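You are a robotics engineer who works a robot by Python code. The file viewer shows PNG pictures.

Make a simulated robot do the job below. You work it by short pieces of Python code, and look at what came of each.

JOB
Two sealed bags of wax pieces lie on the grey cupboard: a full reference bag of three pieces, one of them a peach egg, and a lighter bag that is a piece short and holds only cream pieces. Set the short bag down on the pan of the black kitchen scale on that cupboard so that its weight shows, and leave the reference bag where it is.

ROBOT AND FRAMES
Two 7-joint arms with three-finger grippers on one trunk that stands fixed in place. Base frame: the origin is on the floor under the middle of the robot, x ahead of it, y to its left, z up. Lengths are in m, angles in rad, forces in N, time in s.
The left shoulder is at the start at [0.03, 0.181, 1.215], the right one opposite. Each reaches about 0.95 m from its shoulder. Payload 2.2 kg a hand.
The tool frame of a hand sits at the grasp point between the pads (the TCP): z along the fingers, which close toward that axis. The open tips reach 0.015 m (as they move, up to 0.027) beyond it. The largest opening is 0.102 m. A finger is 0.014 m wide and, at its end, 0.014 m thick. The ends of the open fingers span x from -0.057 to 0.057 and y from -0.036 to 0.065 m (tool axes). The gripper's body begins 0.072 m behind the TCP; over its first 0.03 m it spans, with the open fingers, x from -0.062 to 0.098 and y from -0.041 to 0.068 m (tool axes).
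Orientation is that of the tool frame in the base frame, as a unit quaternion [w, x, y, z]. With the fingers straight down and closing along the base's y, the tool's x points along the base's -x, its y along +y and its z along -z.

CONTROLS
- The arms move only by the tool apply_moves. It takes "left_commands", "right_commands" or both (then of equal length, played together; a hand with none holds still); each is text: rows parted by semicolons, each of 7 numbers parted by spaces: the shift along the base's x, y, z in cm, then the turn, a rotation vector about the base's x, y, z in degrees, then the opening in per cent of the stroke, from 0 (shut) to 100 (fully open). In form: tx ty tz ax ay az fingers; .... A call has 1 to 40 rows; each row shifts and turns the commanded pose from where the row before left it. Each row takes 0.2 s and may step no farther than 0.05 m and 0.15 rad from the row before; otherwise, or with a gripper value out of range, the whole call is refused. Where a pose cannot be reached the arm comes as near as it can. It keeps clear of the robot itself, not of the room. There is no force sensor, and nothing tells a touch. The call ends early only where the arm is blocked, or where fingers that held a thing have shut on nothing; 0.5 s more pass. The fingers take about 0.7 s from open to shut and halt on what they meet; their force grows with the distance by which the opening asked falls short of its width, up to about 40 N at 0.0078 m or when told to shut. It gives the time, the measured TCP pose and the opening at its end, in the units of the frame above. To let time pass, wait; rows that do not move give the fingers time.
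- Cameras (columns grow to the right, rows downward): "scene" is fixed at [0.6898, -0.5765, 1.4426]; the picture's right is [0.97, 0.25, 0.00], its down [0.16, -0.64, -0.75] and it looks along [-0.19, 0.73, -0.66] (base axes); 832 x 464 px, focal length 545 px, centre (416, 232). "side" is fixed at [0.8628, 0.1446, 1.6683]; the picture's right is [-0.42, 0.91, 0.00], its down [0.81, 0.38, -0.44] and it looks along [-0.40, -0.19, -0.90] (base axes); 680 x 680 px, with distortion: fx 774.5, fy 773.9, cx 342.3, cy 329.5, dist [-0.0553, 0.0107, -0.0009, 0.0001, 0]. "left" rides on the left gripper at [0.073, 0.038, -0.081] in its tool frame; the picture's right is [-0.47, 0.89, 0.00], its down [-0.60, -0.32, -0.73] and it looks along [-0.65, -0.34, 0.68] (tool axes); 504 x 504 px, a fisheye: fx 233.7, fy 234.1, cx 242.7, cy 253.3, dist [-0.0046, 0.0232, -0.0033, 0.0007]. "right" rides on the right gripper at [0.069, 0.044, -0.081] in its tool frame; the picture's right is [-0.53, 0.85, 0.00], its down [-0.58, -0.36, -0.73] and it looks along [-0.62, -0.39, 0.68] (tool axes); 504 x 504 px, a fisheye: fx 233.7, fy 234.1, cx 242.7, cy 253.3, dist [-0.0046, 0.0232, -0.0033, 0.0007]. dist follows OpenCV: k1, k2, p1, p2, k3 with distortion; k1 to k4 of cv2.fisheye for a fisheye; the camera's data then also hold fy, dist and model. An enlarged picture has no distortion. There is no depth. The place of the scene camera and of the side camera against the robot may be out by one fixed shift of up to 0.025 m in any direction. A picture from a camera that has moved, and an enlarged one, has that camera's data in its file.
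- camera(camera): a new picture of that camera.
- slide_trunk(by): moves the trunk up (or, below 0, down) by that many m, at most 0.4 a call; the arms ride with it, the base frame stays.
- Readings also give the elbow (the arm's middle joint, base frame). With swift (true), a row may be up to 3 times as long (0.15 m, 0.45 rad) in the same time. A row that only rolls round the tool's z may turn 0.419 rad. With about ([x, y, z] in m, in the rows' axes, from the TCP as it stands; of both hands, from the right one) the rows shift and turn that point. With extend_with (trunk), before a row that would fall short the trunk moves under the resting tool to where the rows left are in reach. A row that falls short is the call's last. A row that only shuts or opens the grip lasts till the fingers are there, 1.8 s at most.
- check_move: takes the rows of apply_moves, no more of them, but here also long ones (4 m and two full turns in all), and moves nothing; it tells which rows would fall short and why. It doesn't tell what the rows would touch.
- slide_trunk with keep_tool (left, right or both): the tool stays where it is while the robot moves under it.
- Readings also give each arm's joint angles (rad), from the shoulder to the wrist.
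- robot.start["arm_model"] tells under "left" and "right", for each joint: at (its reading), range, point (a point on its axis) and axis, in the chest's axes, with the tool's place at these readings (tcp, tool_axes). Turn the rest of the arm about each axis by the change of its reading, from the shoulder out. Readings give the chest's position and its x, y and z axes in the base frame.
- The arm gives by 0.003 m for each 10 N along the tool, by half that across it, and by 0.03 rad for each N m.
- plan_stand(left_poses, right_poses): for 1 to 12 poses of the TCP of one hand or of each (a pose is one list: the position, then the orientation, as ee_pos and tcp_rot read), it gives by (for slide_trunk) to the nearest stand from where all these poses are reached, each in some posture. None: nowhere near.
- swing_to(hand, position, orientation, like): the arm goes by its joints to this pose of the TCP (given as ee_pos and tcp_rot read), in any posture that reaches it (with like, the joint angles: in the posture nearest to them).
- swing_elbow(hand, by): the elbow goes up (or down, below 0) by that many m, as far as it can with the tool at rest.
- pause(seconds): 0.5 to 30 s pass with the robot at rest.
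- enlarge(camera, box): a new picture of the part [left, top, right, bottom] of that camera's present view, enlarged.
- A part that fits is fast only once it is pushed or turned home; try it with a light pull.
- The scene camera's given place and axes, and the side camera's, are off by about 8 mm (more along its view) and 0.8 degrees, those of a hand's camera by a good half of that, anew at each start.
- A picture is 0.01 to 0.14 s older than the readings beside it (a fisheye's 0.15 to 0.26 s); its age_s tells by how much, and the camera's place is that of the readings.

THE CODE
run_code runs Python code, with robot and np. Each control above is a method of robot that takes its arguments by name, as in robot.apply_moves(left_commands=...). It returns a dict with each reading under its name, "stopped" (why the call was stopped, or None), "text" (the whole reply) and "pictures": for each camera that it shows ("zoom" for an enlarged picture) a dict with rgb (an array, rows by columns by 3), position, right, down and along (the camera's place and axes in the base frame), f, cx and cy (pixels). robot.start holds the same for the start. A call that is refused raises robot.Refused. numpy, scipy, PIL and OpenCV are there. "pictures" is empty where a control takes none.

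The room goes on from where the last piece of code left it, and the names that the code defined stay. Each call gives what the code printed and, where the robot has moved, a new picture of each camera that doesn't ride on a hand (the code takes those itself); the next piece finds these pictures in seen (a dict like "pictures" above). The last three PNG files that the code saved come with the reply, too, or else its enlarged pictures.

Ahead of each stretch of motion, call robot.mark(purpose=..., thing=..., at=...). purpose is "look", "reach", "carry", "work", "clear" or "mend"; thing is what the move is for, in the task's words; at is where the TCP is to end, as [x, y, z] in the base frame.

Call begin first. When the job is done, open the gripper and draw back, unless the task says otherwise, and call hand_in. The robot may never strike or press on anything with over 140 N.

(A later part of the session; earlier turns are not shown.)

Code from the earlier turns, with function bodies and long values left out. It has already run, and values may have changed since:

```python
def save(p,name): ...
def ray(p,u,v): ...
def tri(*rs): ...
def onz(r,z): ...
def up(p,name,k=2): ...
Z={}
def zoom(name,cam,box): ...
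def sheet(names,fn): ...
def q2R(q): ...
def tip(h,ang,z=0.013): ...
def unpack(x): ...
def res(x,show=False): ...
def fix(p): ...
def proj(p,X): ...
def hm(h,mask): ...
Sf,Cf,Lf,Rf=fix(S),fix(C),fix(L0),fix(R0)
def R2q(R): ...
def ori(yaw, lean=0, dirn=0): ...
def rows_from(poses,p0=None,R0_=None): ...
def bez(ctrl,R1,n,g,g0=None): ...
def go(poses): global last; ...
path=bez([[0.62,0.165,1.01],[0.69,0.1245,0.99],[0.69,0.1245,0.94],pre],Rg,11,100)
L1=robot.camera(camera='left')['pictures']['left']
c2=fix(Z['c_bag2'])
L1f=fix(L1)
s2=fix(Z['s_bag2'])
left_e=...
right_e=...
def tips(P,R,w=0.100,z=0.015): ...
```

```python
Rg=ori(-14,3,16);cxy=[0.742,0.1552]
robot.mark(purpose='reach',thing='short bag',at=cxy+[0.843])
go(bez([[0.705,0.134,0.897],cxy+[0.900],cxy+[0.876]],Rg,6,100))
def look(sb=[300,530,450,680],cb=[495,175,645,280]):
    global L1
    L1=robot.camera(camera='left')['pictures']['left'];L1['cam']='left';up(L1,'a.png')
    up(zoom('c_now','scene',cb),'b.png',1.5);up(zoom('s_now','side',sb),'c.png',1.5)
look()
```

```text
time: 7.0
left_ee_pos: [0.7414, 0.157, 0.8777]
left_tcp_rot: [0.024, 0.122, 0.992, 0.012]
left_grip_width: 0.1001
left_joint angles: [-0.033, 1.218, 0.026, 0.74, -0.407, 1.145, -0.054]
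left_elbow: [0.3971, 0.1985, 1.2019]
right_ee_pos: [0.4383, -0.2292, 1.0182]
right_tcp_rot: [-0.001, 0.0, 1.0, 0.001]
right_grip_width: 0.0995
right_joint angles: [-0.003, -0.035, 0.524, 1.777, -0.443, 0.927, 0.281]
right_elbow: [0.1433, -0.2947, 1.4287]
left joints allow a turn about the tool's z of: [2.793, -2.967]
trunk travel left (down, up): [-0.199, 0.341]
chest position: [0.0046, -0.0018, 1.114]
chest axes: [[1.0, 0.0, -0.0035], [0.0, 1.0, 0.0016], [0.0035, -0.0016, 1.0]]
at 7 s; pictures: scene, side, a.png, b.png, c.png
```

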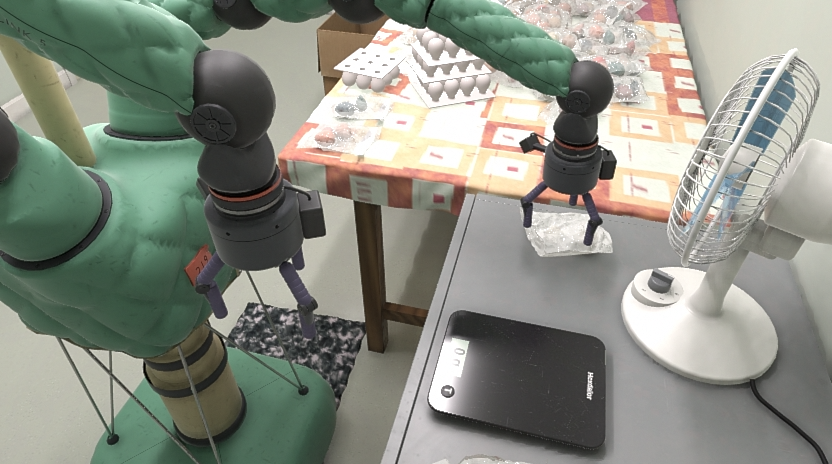

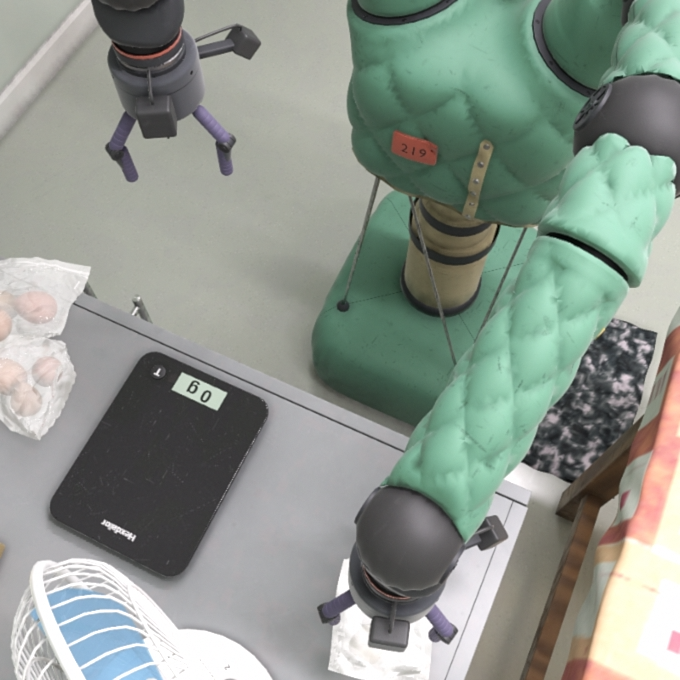

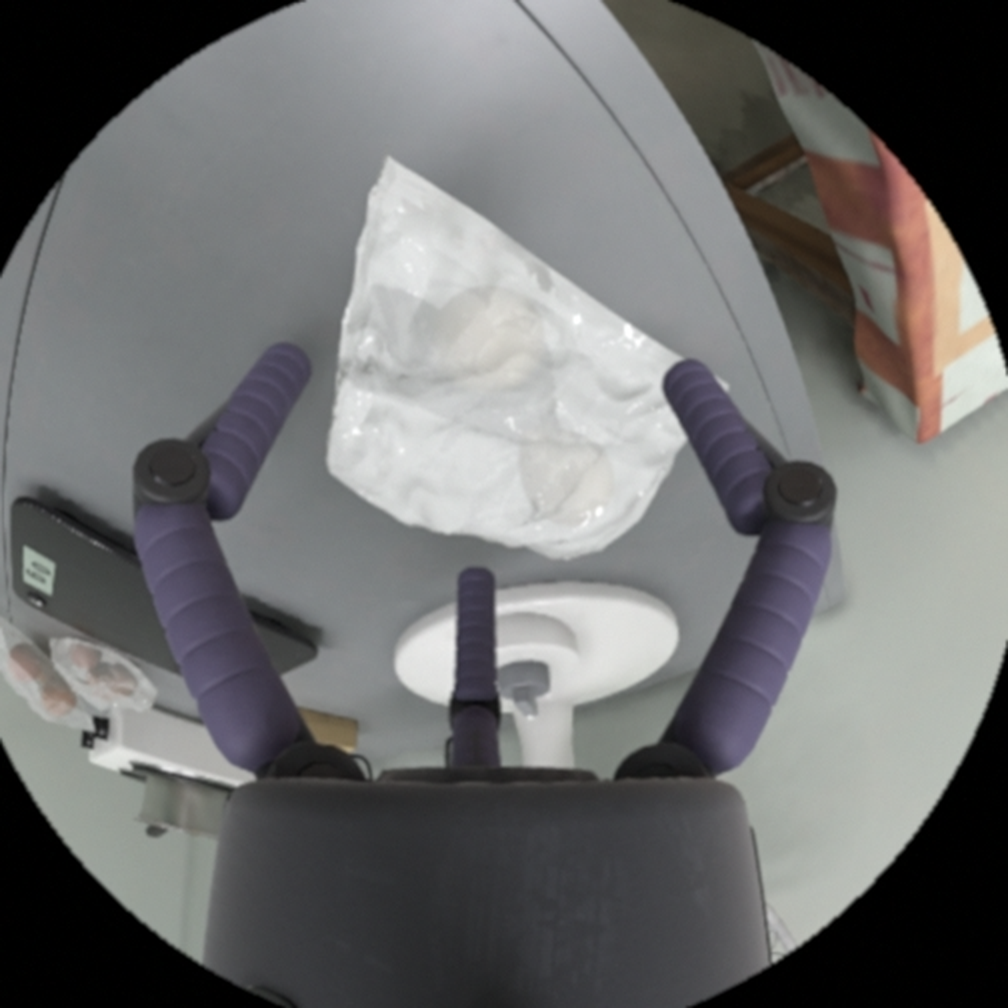

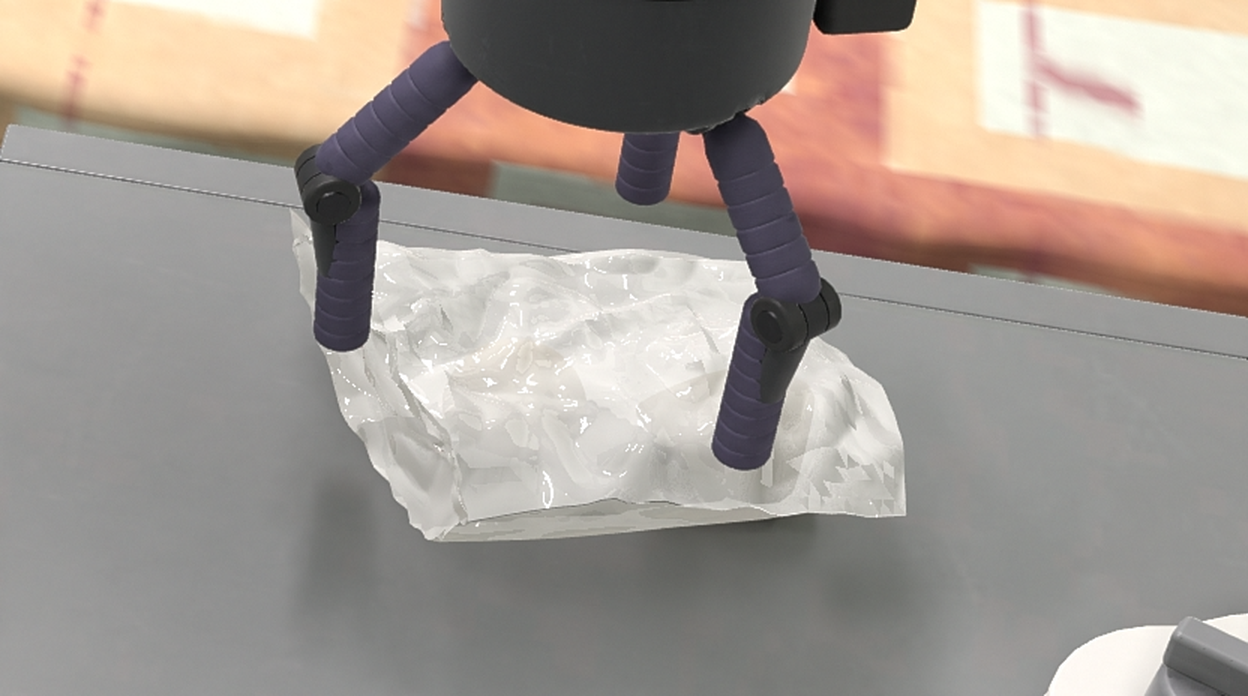

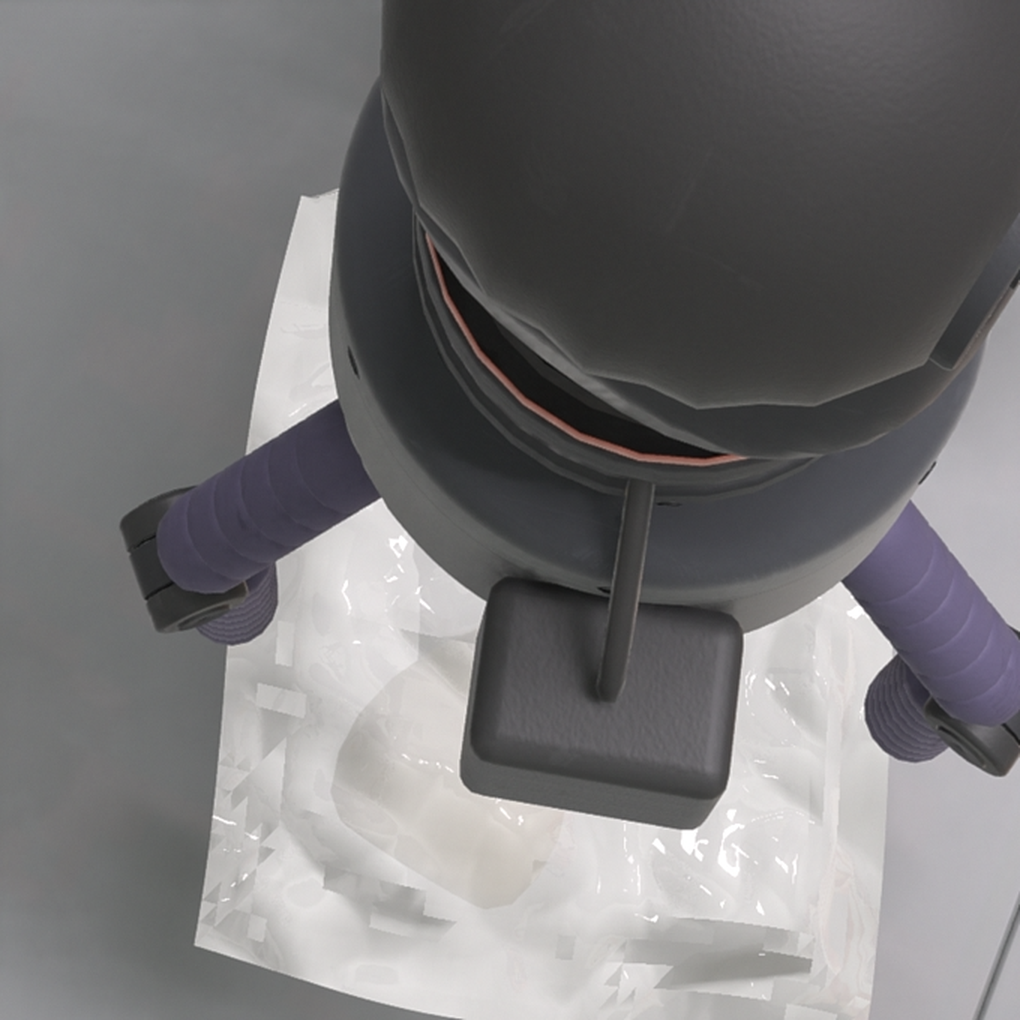

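```python
last=robot.apply_moves(left_commands='0.03 -0.1 -0.6 0 0 0 100; 0.02 -0.08 -0.7 0 0 0 100; 0 0 -0.5 0 0 0 100; 0 0 -0.4 0 0 0 100');print(last['text'])
print(tips(last['left_ee_pos'],q2R(last['left_tcp_rot'])))
look()
```

```text
time: 8.1
left_ee_pos: [0.7436, 0.1554, 0.8562]
left_tcp_rot: [0.026, 0.122, 0.992, 0.013]
left_grip_width: 0.1001
left_joint angles: [-0.026, 1.255, 0.03, 0.719, -0.412, 1.121, -0.051]
left_elbow: [0.4007, 0.1983, 1.1887]
right_ee_pos: [0.4383, -0.2292, 1.0182]
right_tcp_rot: [-0.001, 0.0, 1.0, 0.001]
right_grip_width: 0.0995
right_joint angles: [-0.003, -0.035, 0.524, 1.777, -0.443, 0.927, 0.281]
right_elbow: [0.1422, -0.2947, 1.4301]
left joints allow a turn about the tool's z of: [2.793, -2.967]
trunk travel left (down, up): [-0.199, 0.341]
chest position: [0.0045, -0.0018, 1.114]
chest axes: [[1.0, 0.0, -0.0034], [0.0, 1.0, 0.0017], [0.0034, -0.0017, 1.0]]
[[0.7582 0.211  0.8431]
 [0.7854 0.1161 0.8427]
 [0.6897 0.14   0.8379]]
at 8 s; pictures: scene, side, a.png, b.png, c.png
```

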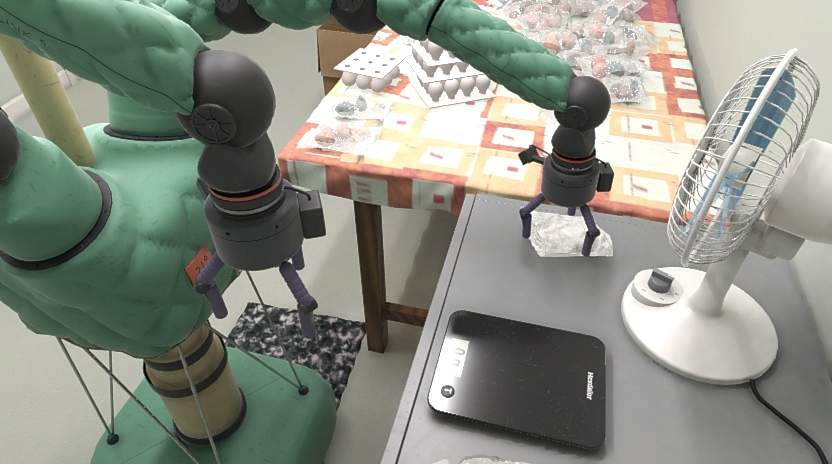

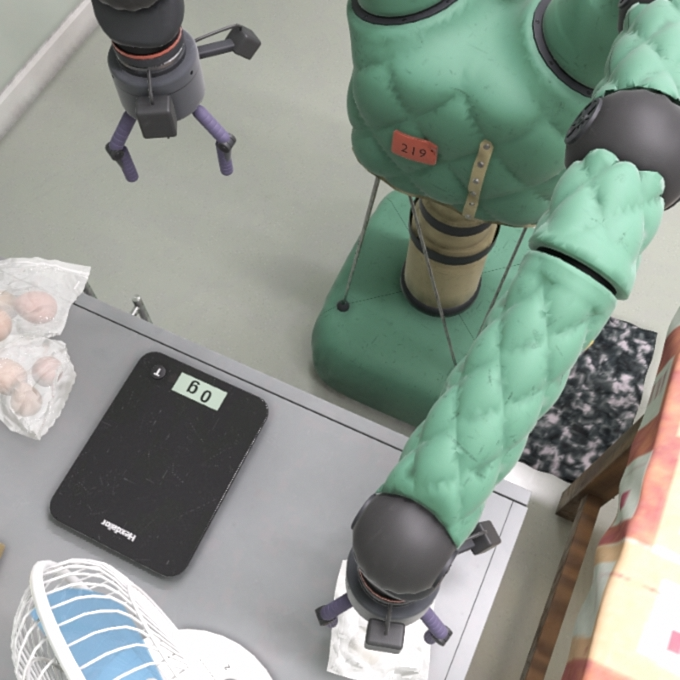

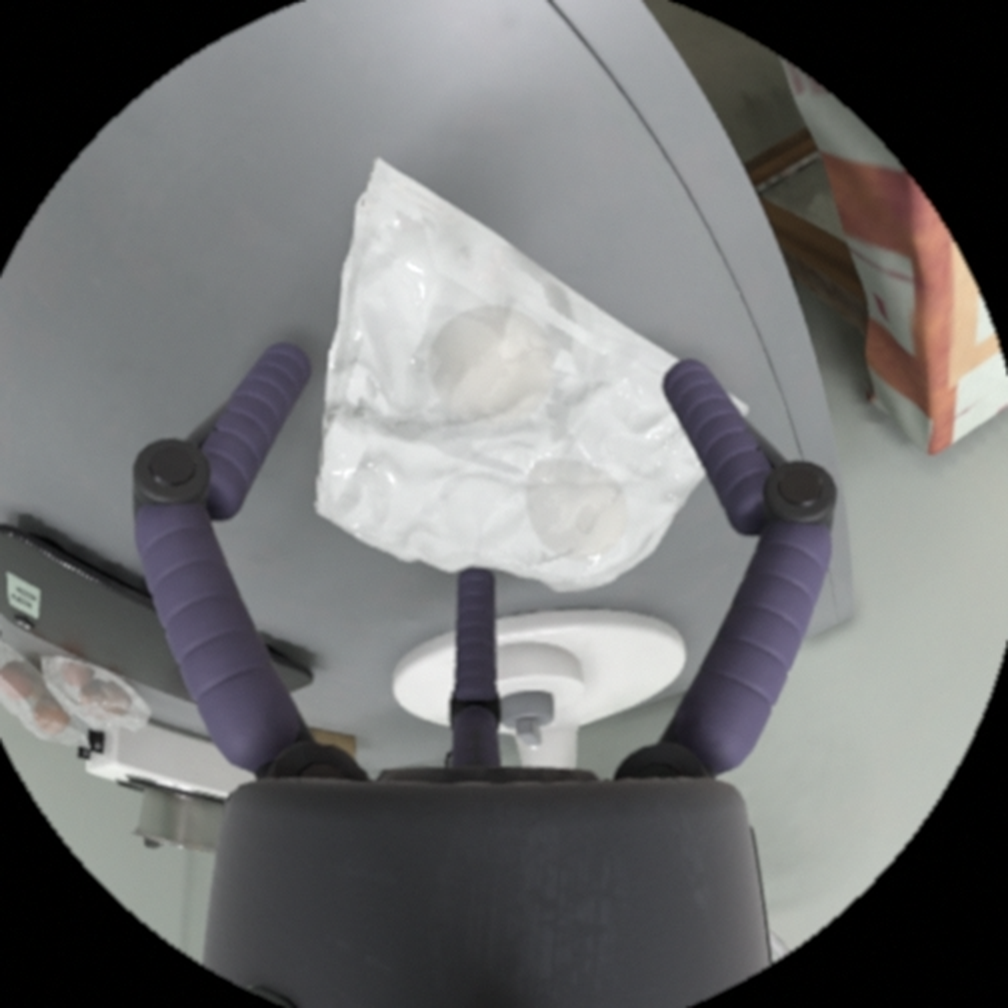

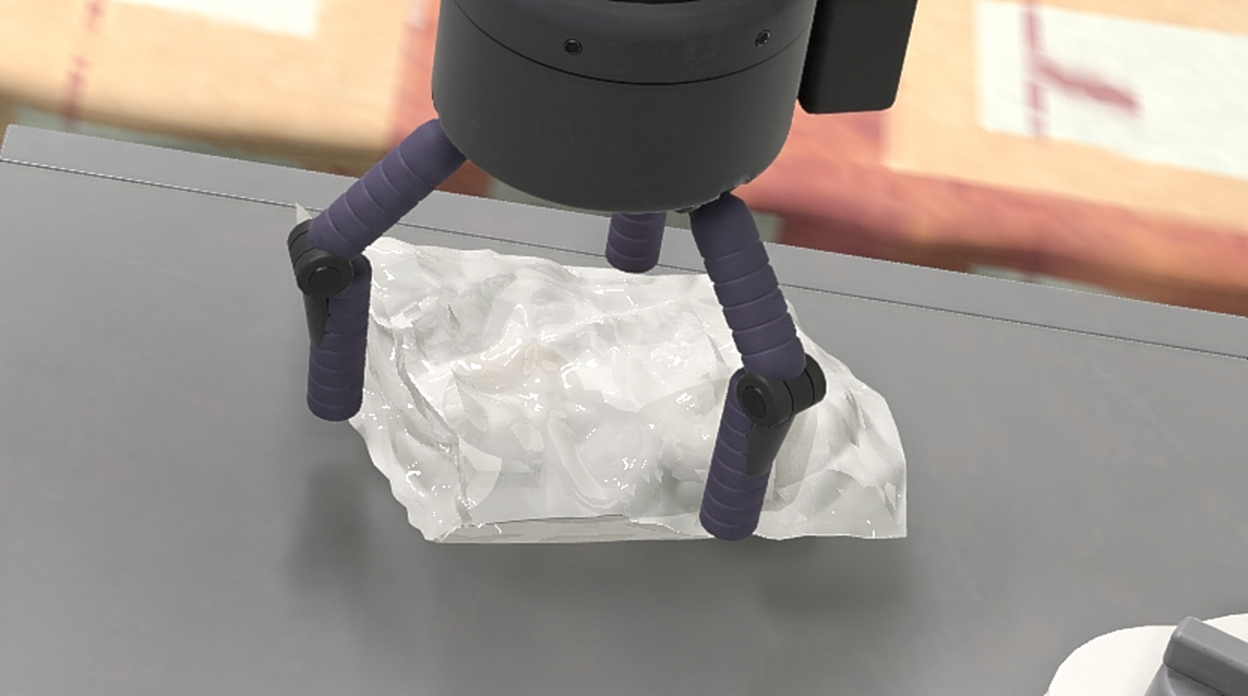

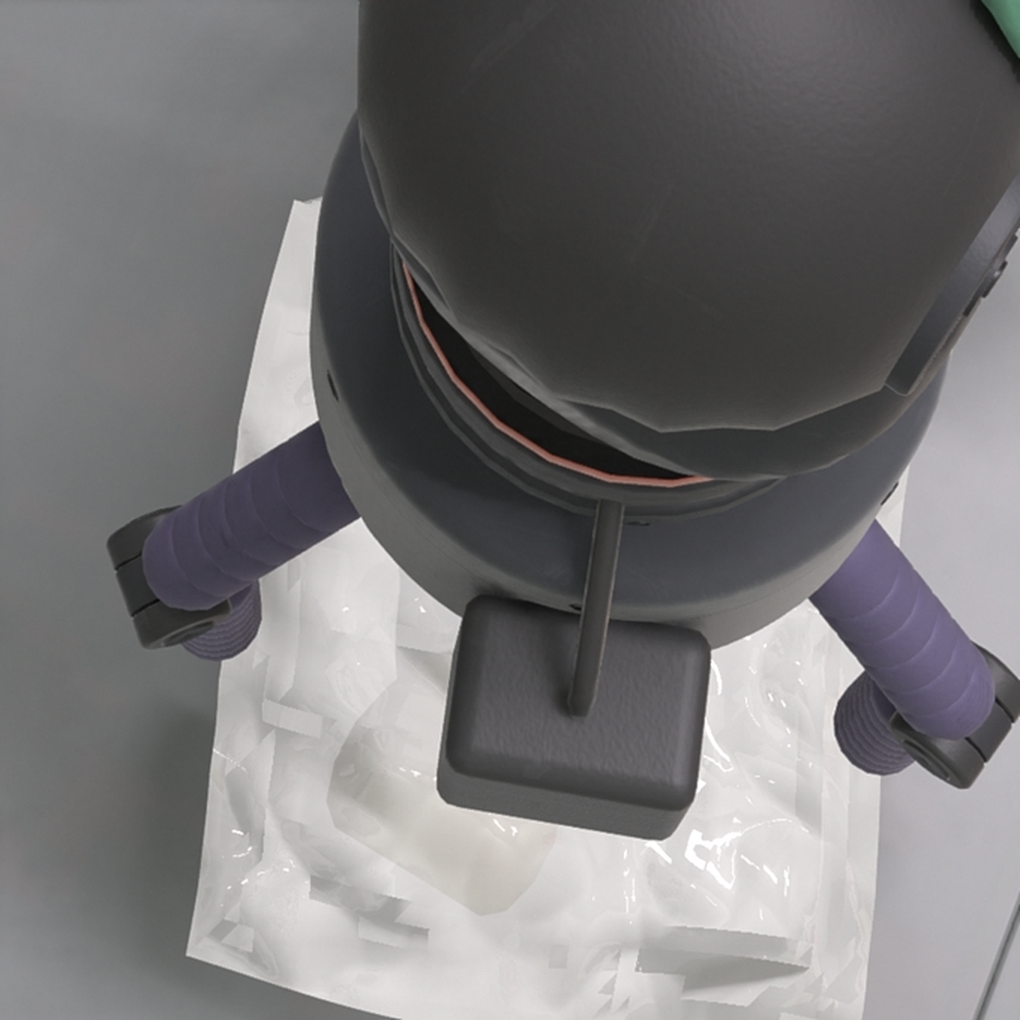

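```python
last=robot.apply_moves(left_commands='0 0 -0.5 -0.2 0.4 0 100; 0 0 -0.6 -0.2 0.4 0 100; 0 0 -0.35 -0.2 0.4 0 100');print(last['text'])
print(tips(last['left_ee_pos'],q2R(last['left_tcp_rot'])))
look()
```

```text
time: 9.4
left_ee_pos: [0.744, 0.1547, 0.8418]
left_tcp_rot: [0.018, 0.124, 0.992, 0.007]
left_grip_width: 0.1001
left_joint angles: [-0.017, 1.3, 0.019, 0.681, -0.4, 1.138, -0.068]
left_elbow: [0.4015, 0.1965, 1.1744]
right_ee_pos: [0.4383, -0.2292, 1.0181]
right_tcp_rot: [-0.001, 0.0, 1.0, 0.001]
right_grip_width: 0.0995
right_joint angles: [-0.003, -0.035, 0.524, 1.777, -0.443, 0.927, 0.283]
right_elbow: [0.1422, -0.2947, 1.4301]
left joints allow a turn about the tool's z of: [2.793, -2.967]
trunk travel left (down, up): [-0.199, 0.341]
chest position: [0.0044, -0.002, 1.114]
chest axes: [[1.0, 0.0, -0.0033], [0.0, 1.0, 0.0018], [0.0033, -0.0018, 1.0]]
[[0.7586 0.2101 0.8279]
 [0.7854 0.1151 0.828 ]
 [0.6897 0.1394 0.8246]]
at 9 s; pictures: scene, side, a.png, b.png, c.png
```

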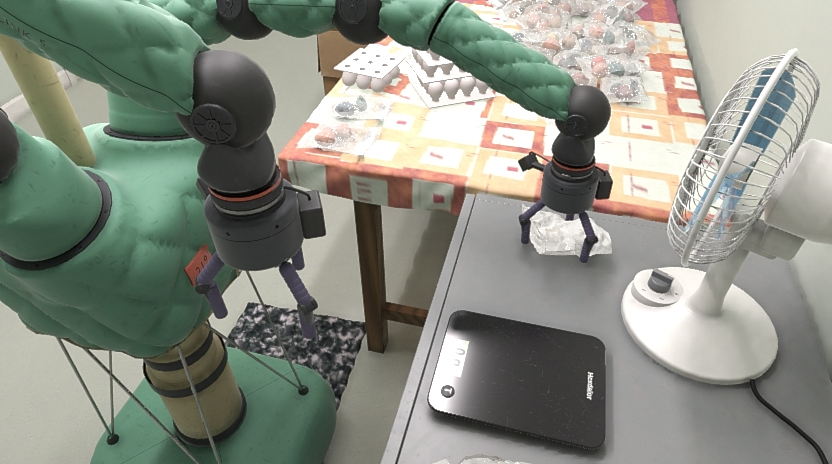

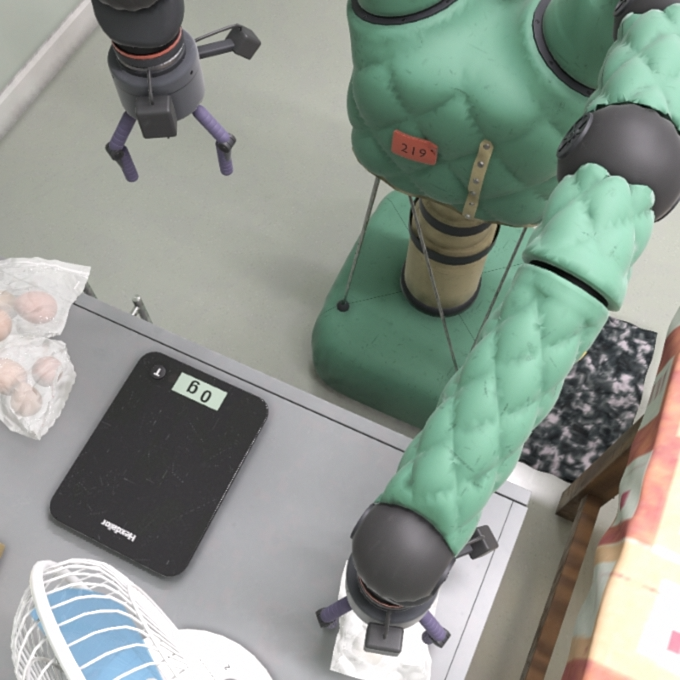

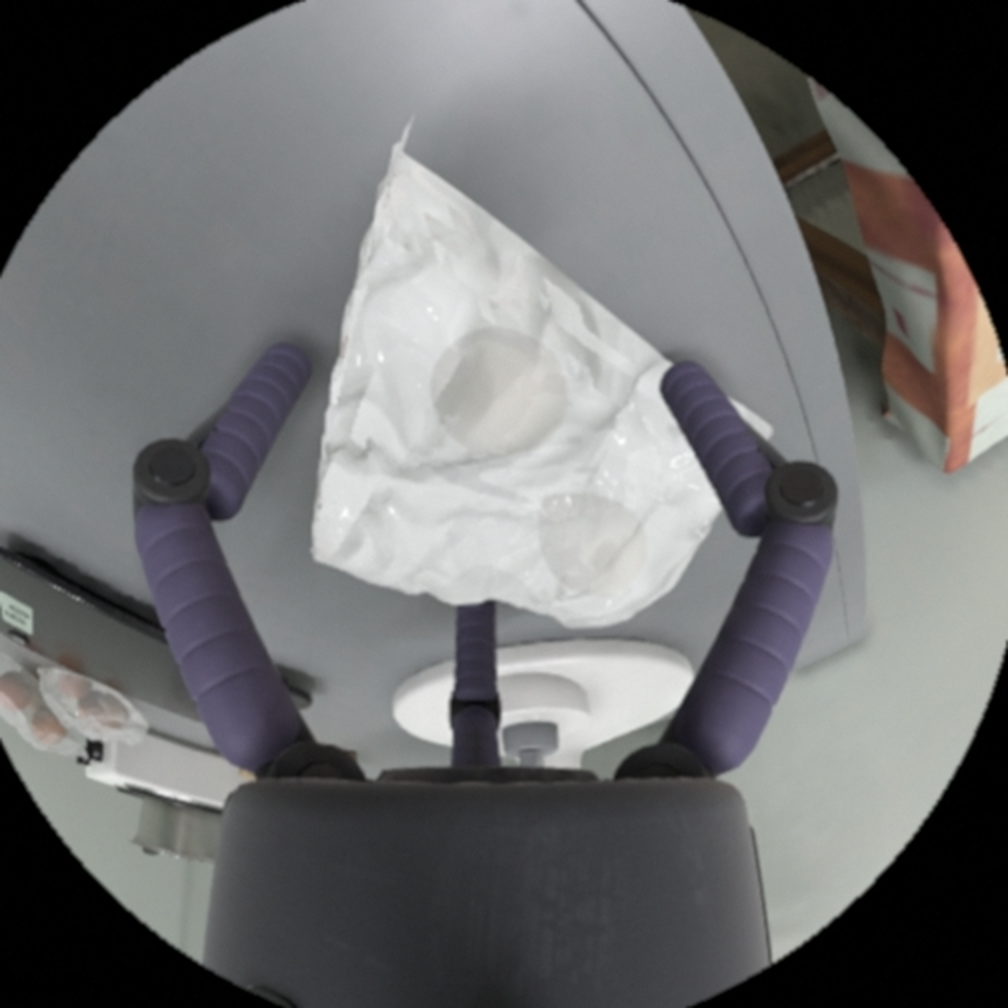

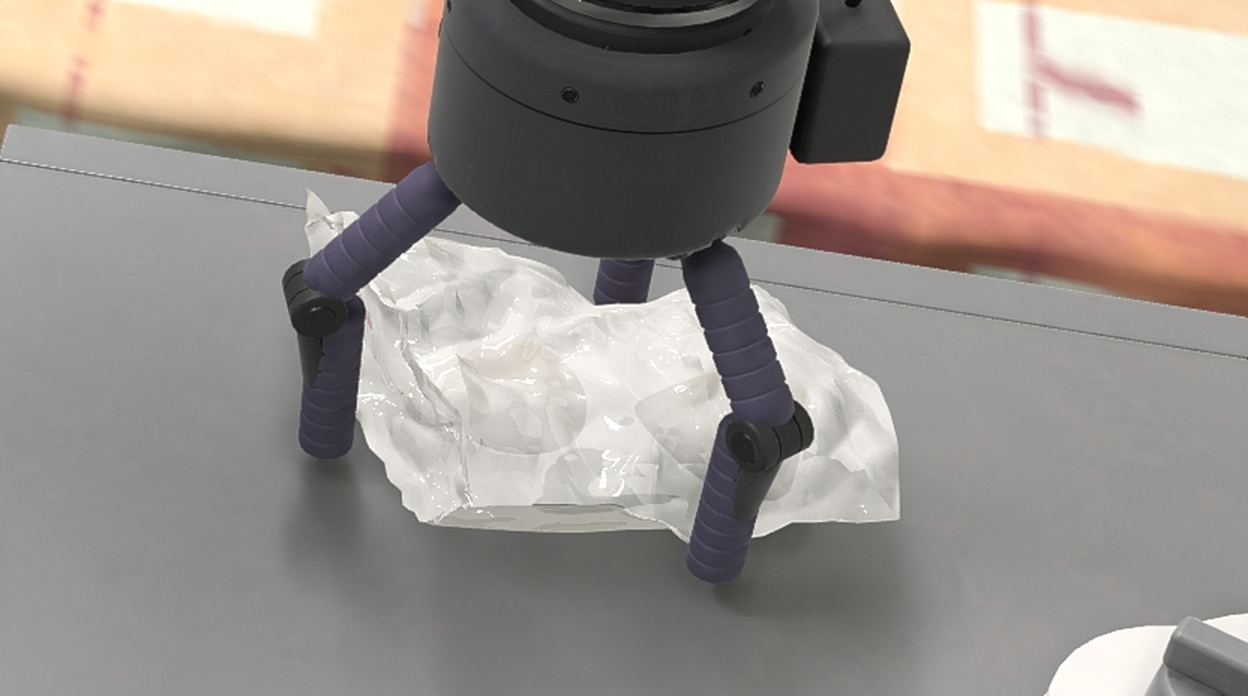

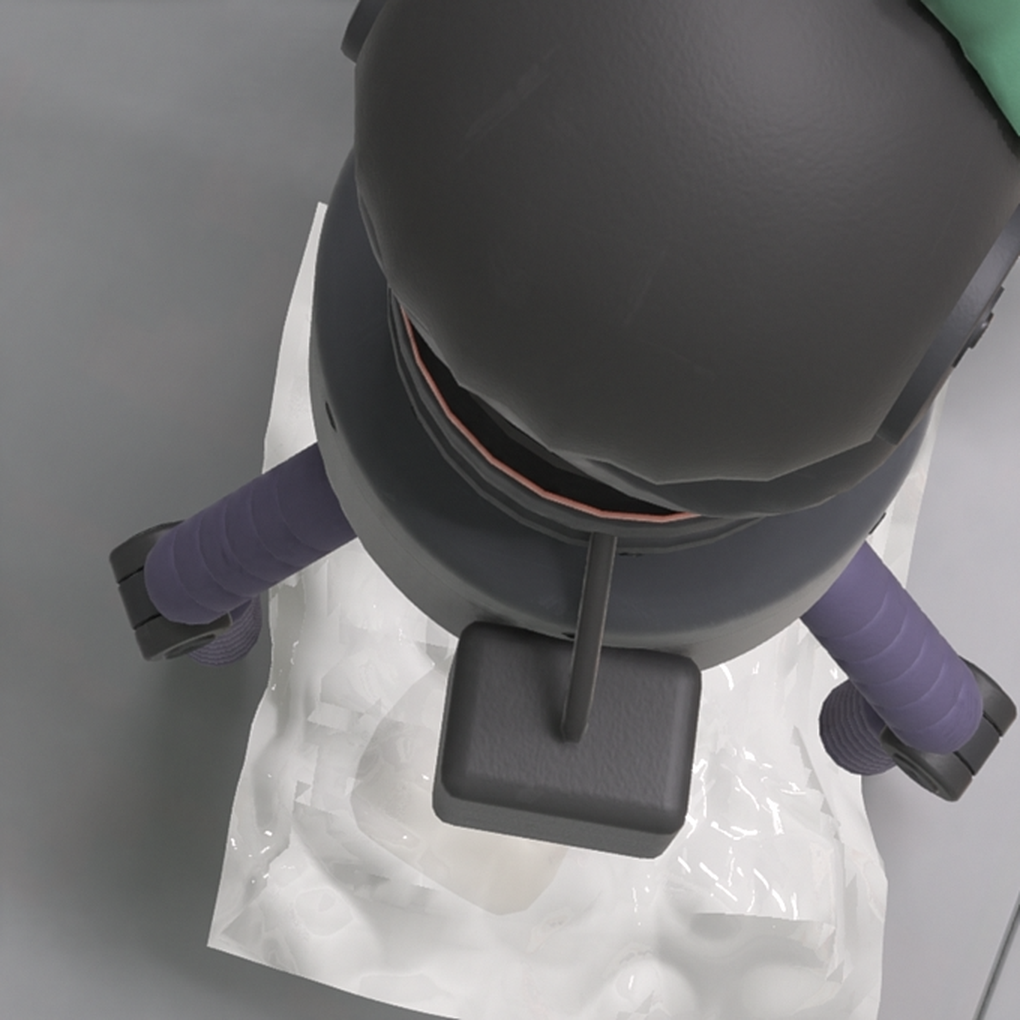

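```python
print('p1',tri(ray(fix(L1),500/2,392/2),ray(fix(Z['c_now']),520/1.5,397/1.5)))
print('p2',tri(ray(fix(L1),592/2,545/2),ray(fix(Z['s_now']),470/1.5,790/1.5)))
def ext(g):
    s=(g*0.001-0.036)/2;L=0.049
    return 0.027-(L-np.sqrt(L*L-s*s))
gs=[95,89,82,74,65,55,45,40];rows=[];prev=100;e0=ext(100)
for g in gs:
    e=ext(0.75*prev+0.25*g) if g!=gs[-1] else ext(g)
    rows.append('0 0.06 %.3f 0 0 0 %d'%((e-e0)*100*0.93,g));e0=e;prev=g
print(rows)
last=robot.apply_moves(left_commands='; '.join(rows));print(last['text'])
look()
```

```text
p1 (array([0.7359, 0.1719, 0.8253]), [0.0011, 0.0011])
p2 (array([0.7927, 0.1595, 0.8363]), [0.0009, 0.0009])
['0 0.06 0.049 0 0 0 95', '0 0.06 0.190 0 0 0 89', '0 0.06 0.194 0 0 0 82', '0 0.06 0.188 0 0 0 74', '0 0.06 0.171 0 0 0 65', '0 0.06 0.144 0 0 0 55', '0 0.06 0.105 0 0 0 45', '0 0.06 0.061 0 0 0 40']
time: 12.6
left_ee_pos: [0.7433, 0.1598, 0.852]
left_tcp_rot: [0.019, 0.123, 0.992, 0.007]
left_grip_width: 0.0388
left_joint angles: [-0.014, 1.274, 0.019, 0.695, -0.394, 1.145, -0.079]
left_elbow: [0.3983, 0.2014, 1.1827]
right_ee_pos: [0.4383, -0.2291, 1.0182]
right_tcp_rot: [-0.001, 0.0, 1.0, 0.001]
right_grip_width: 0.0995
right_joint angles: [-0.003, -0.035, 0.524, 1.777, -0.443, 0.927, 0.281]
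right_elbow: [0.1422, -0.2947, 1.4301]
left joints allow a turn about the tool's z of: [2.793, -3.142]
trunk travel left (down, up): [-0.199, 0.341]
chest position: [0.0044, -0.0017, 1.114]
chest axes: [[1.0, 0.0, -0.0033], [0.0, 1.0, 0.0016], [0.0033, -0.0016, 1.0]]
at 14 s; pictures: scene, side, a.png, b.png, c.png
```

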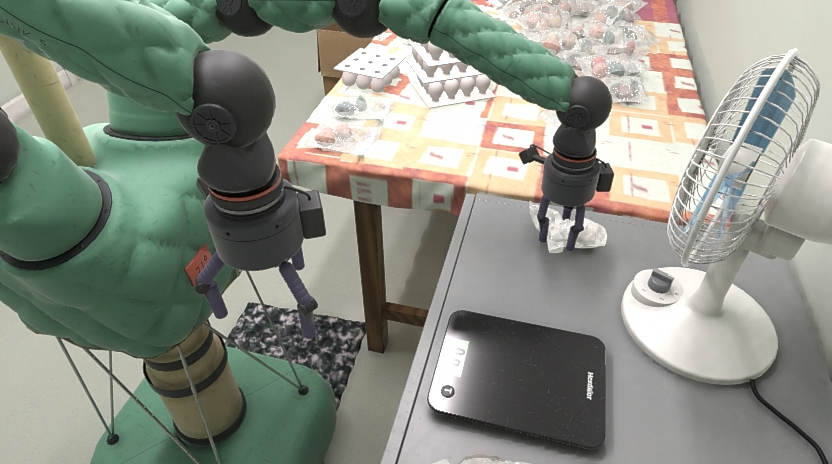

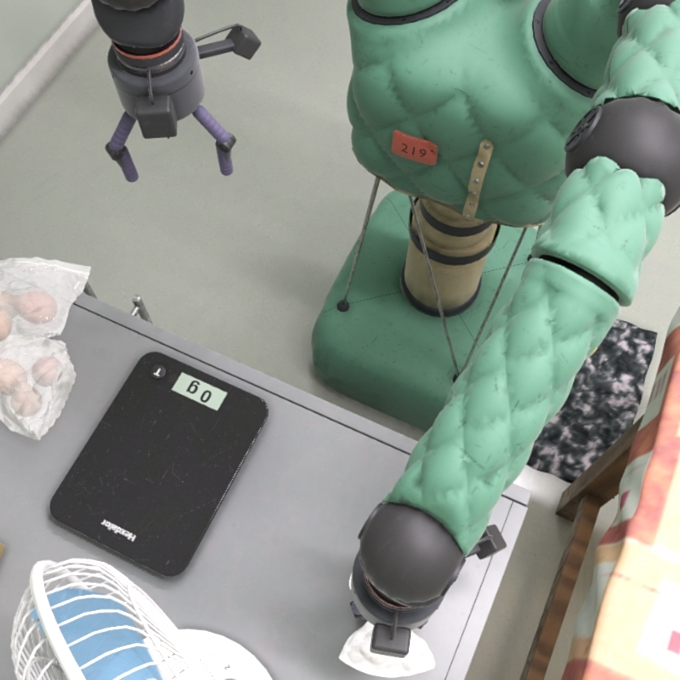

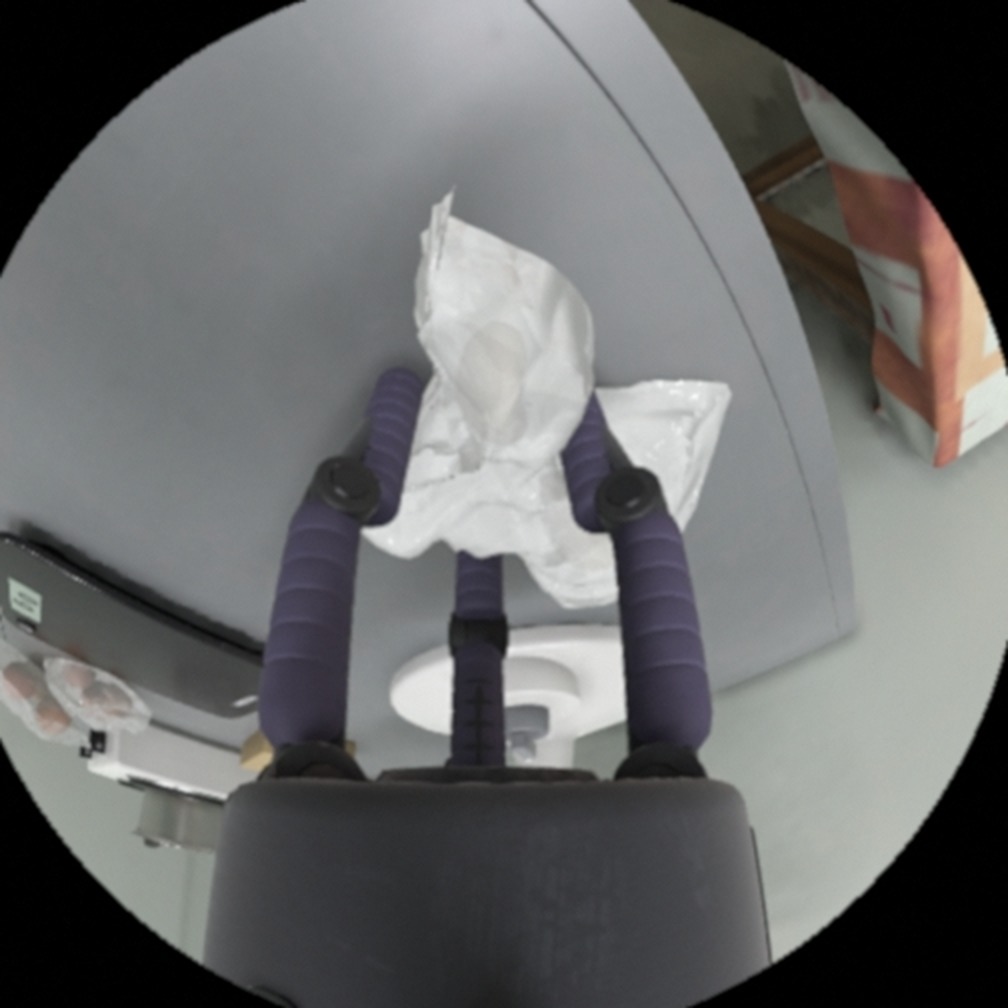

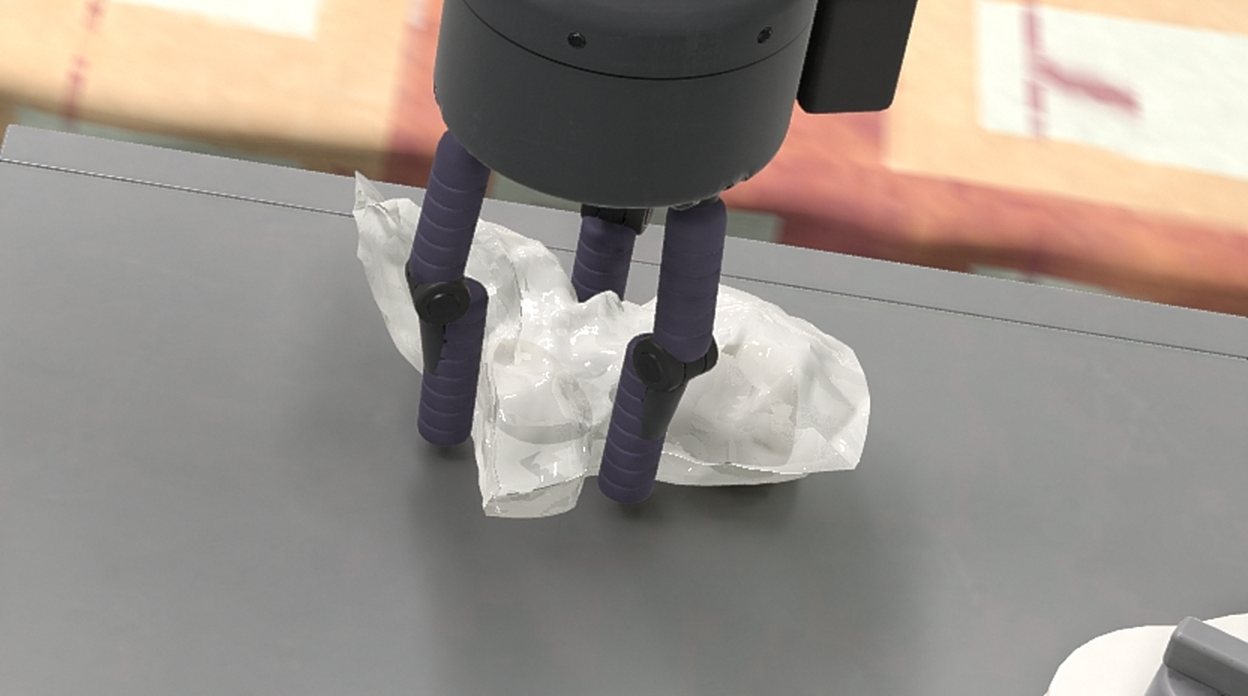

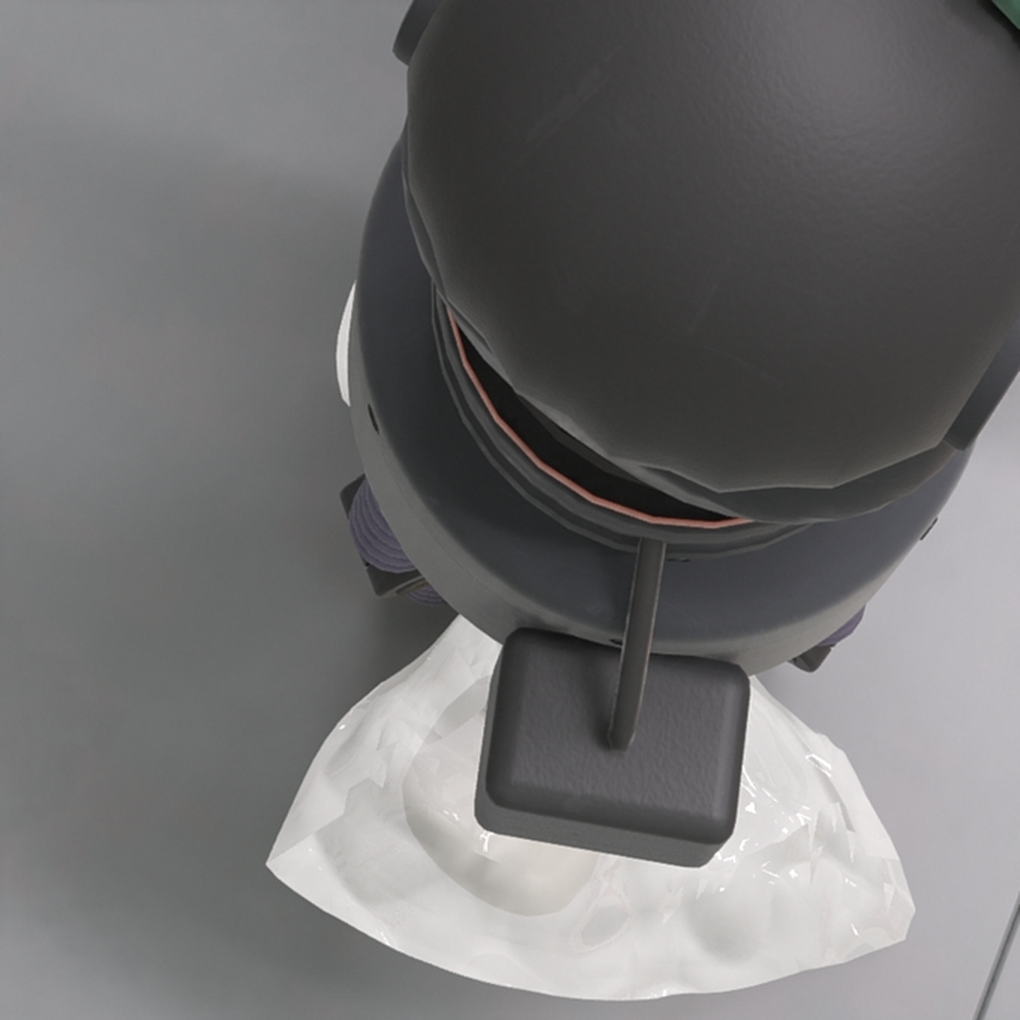

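```python
last=robot.apply_moves(left_commands='0 0 0 0 0 0 27');print(last['text'])
look()
```

```text
time: 17.1
left_ee_pos: [0.7433, 0.1601, 0.8519]
left_tcp_rot: [0.018, 0.124, 0.992, 0.011]
left_grip_width: 0.026
left_joint angles: [-0.016, 1.276, 0.019, 0.693, -0.401, 1.147, -0.073]
left_elbow: [0.3994, 0.1956, 1.1851]
right_ee_pos: [0.4383, -0.2291, 1.0182]
right_tcp_rot: [-0.001, 0.0, 1.0, 0.001]
right_grip_width: 0.0995
right_joint angles: [-0.003, -0.035, 0.524, 1.777, -0.443, 0.927, 0.281]
right_elbow: [0.1422, -0.2947, 1.4301]
left joints allow a turn about the tool's z of: [2.793, -3.142]
trunk travel left (down, up): [-0.199, 0.341]
chest position: [0.0043, -0.0017, 1.1141]
chest axes: [[1.0, 0.0, -0.0032], [0.0, 1.0, 0.0016], [0.0032, -0.0016, 1.0]]
at 18 s; pictures: scene, side, a.png, b.png, c.png
```

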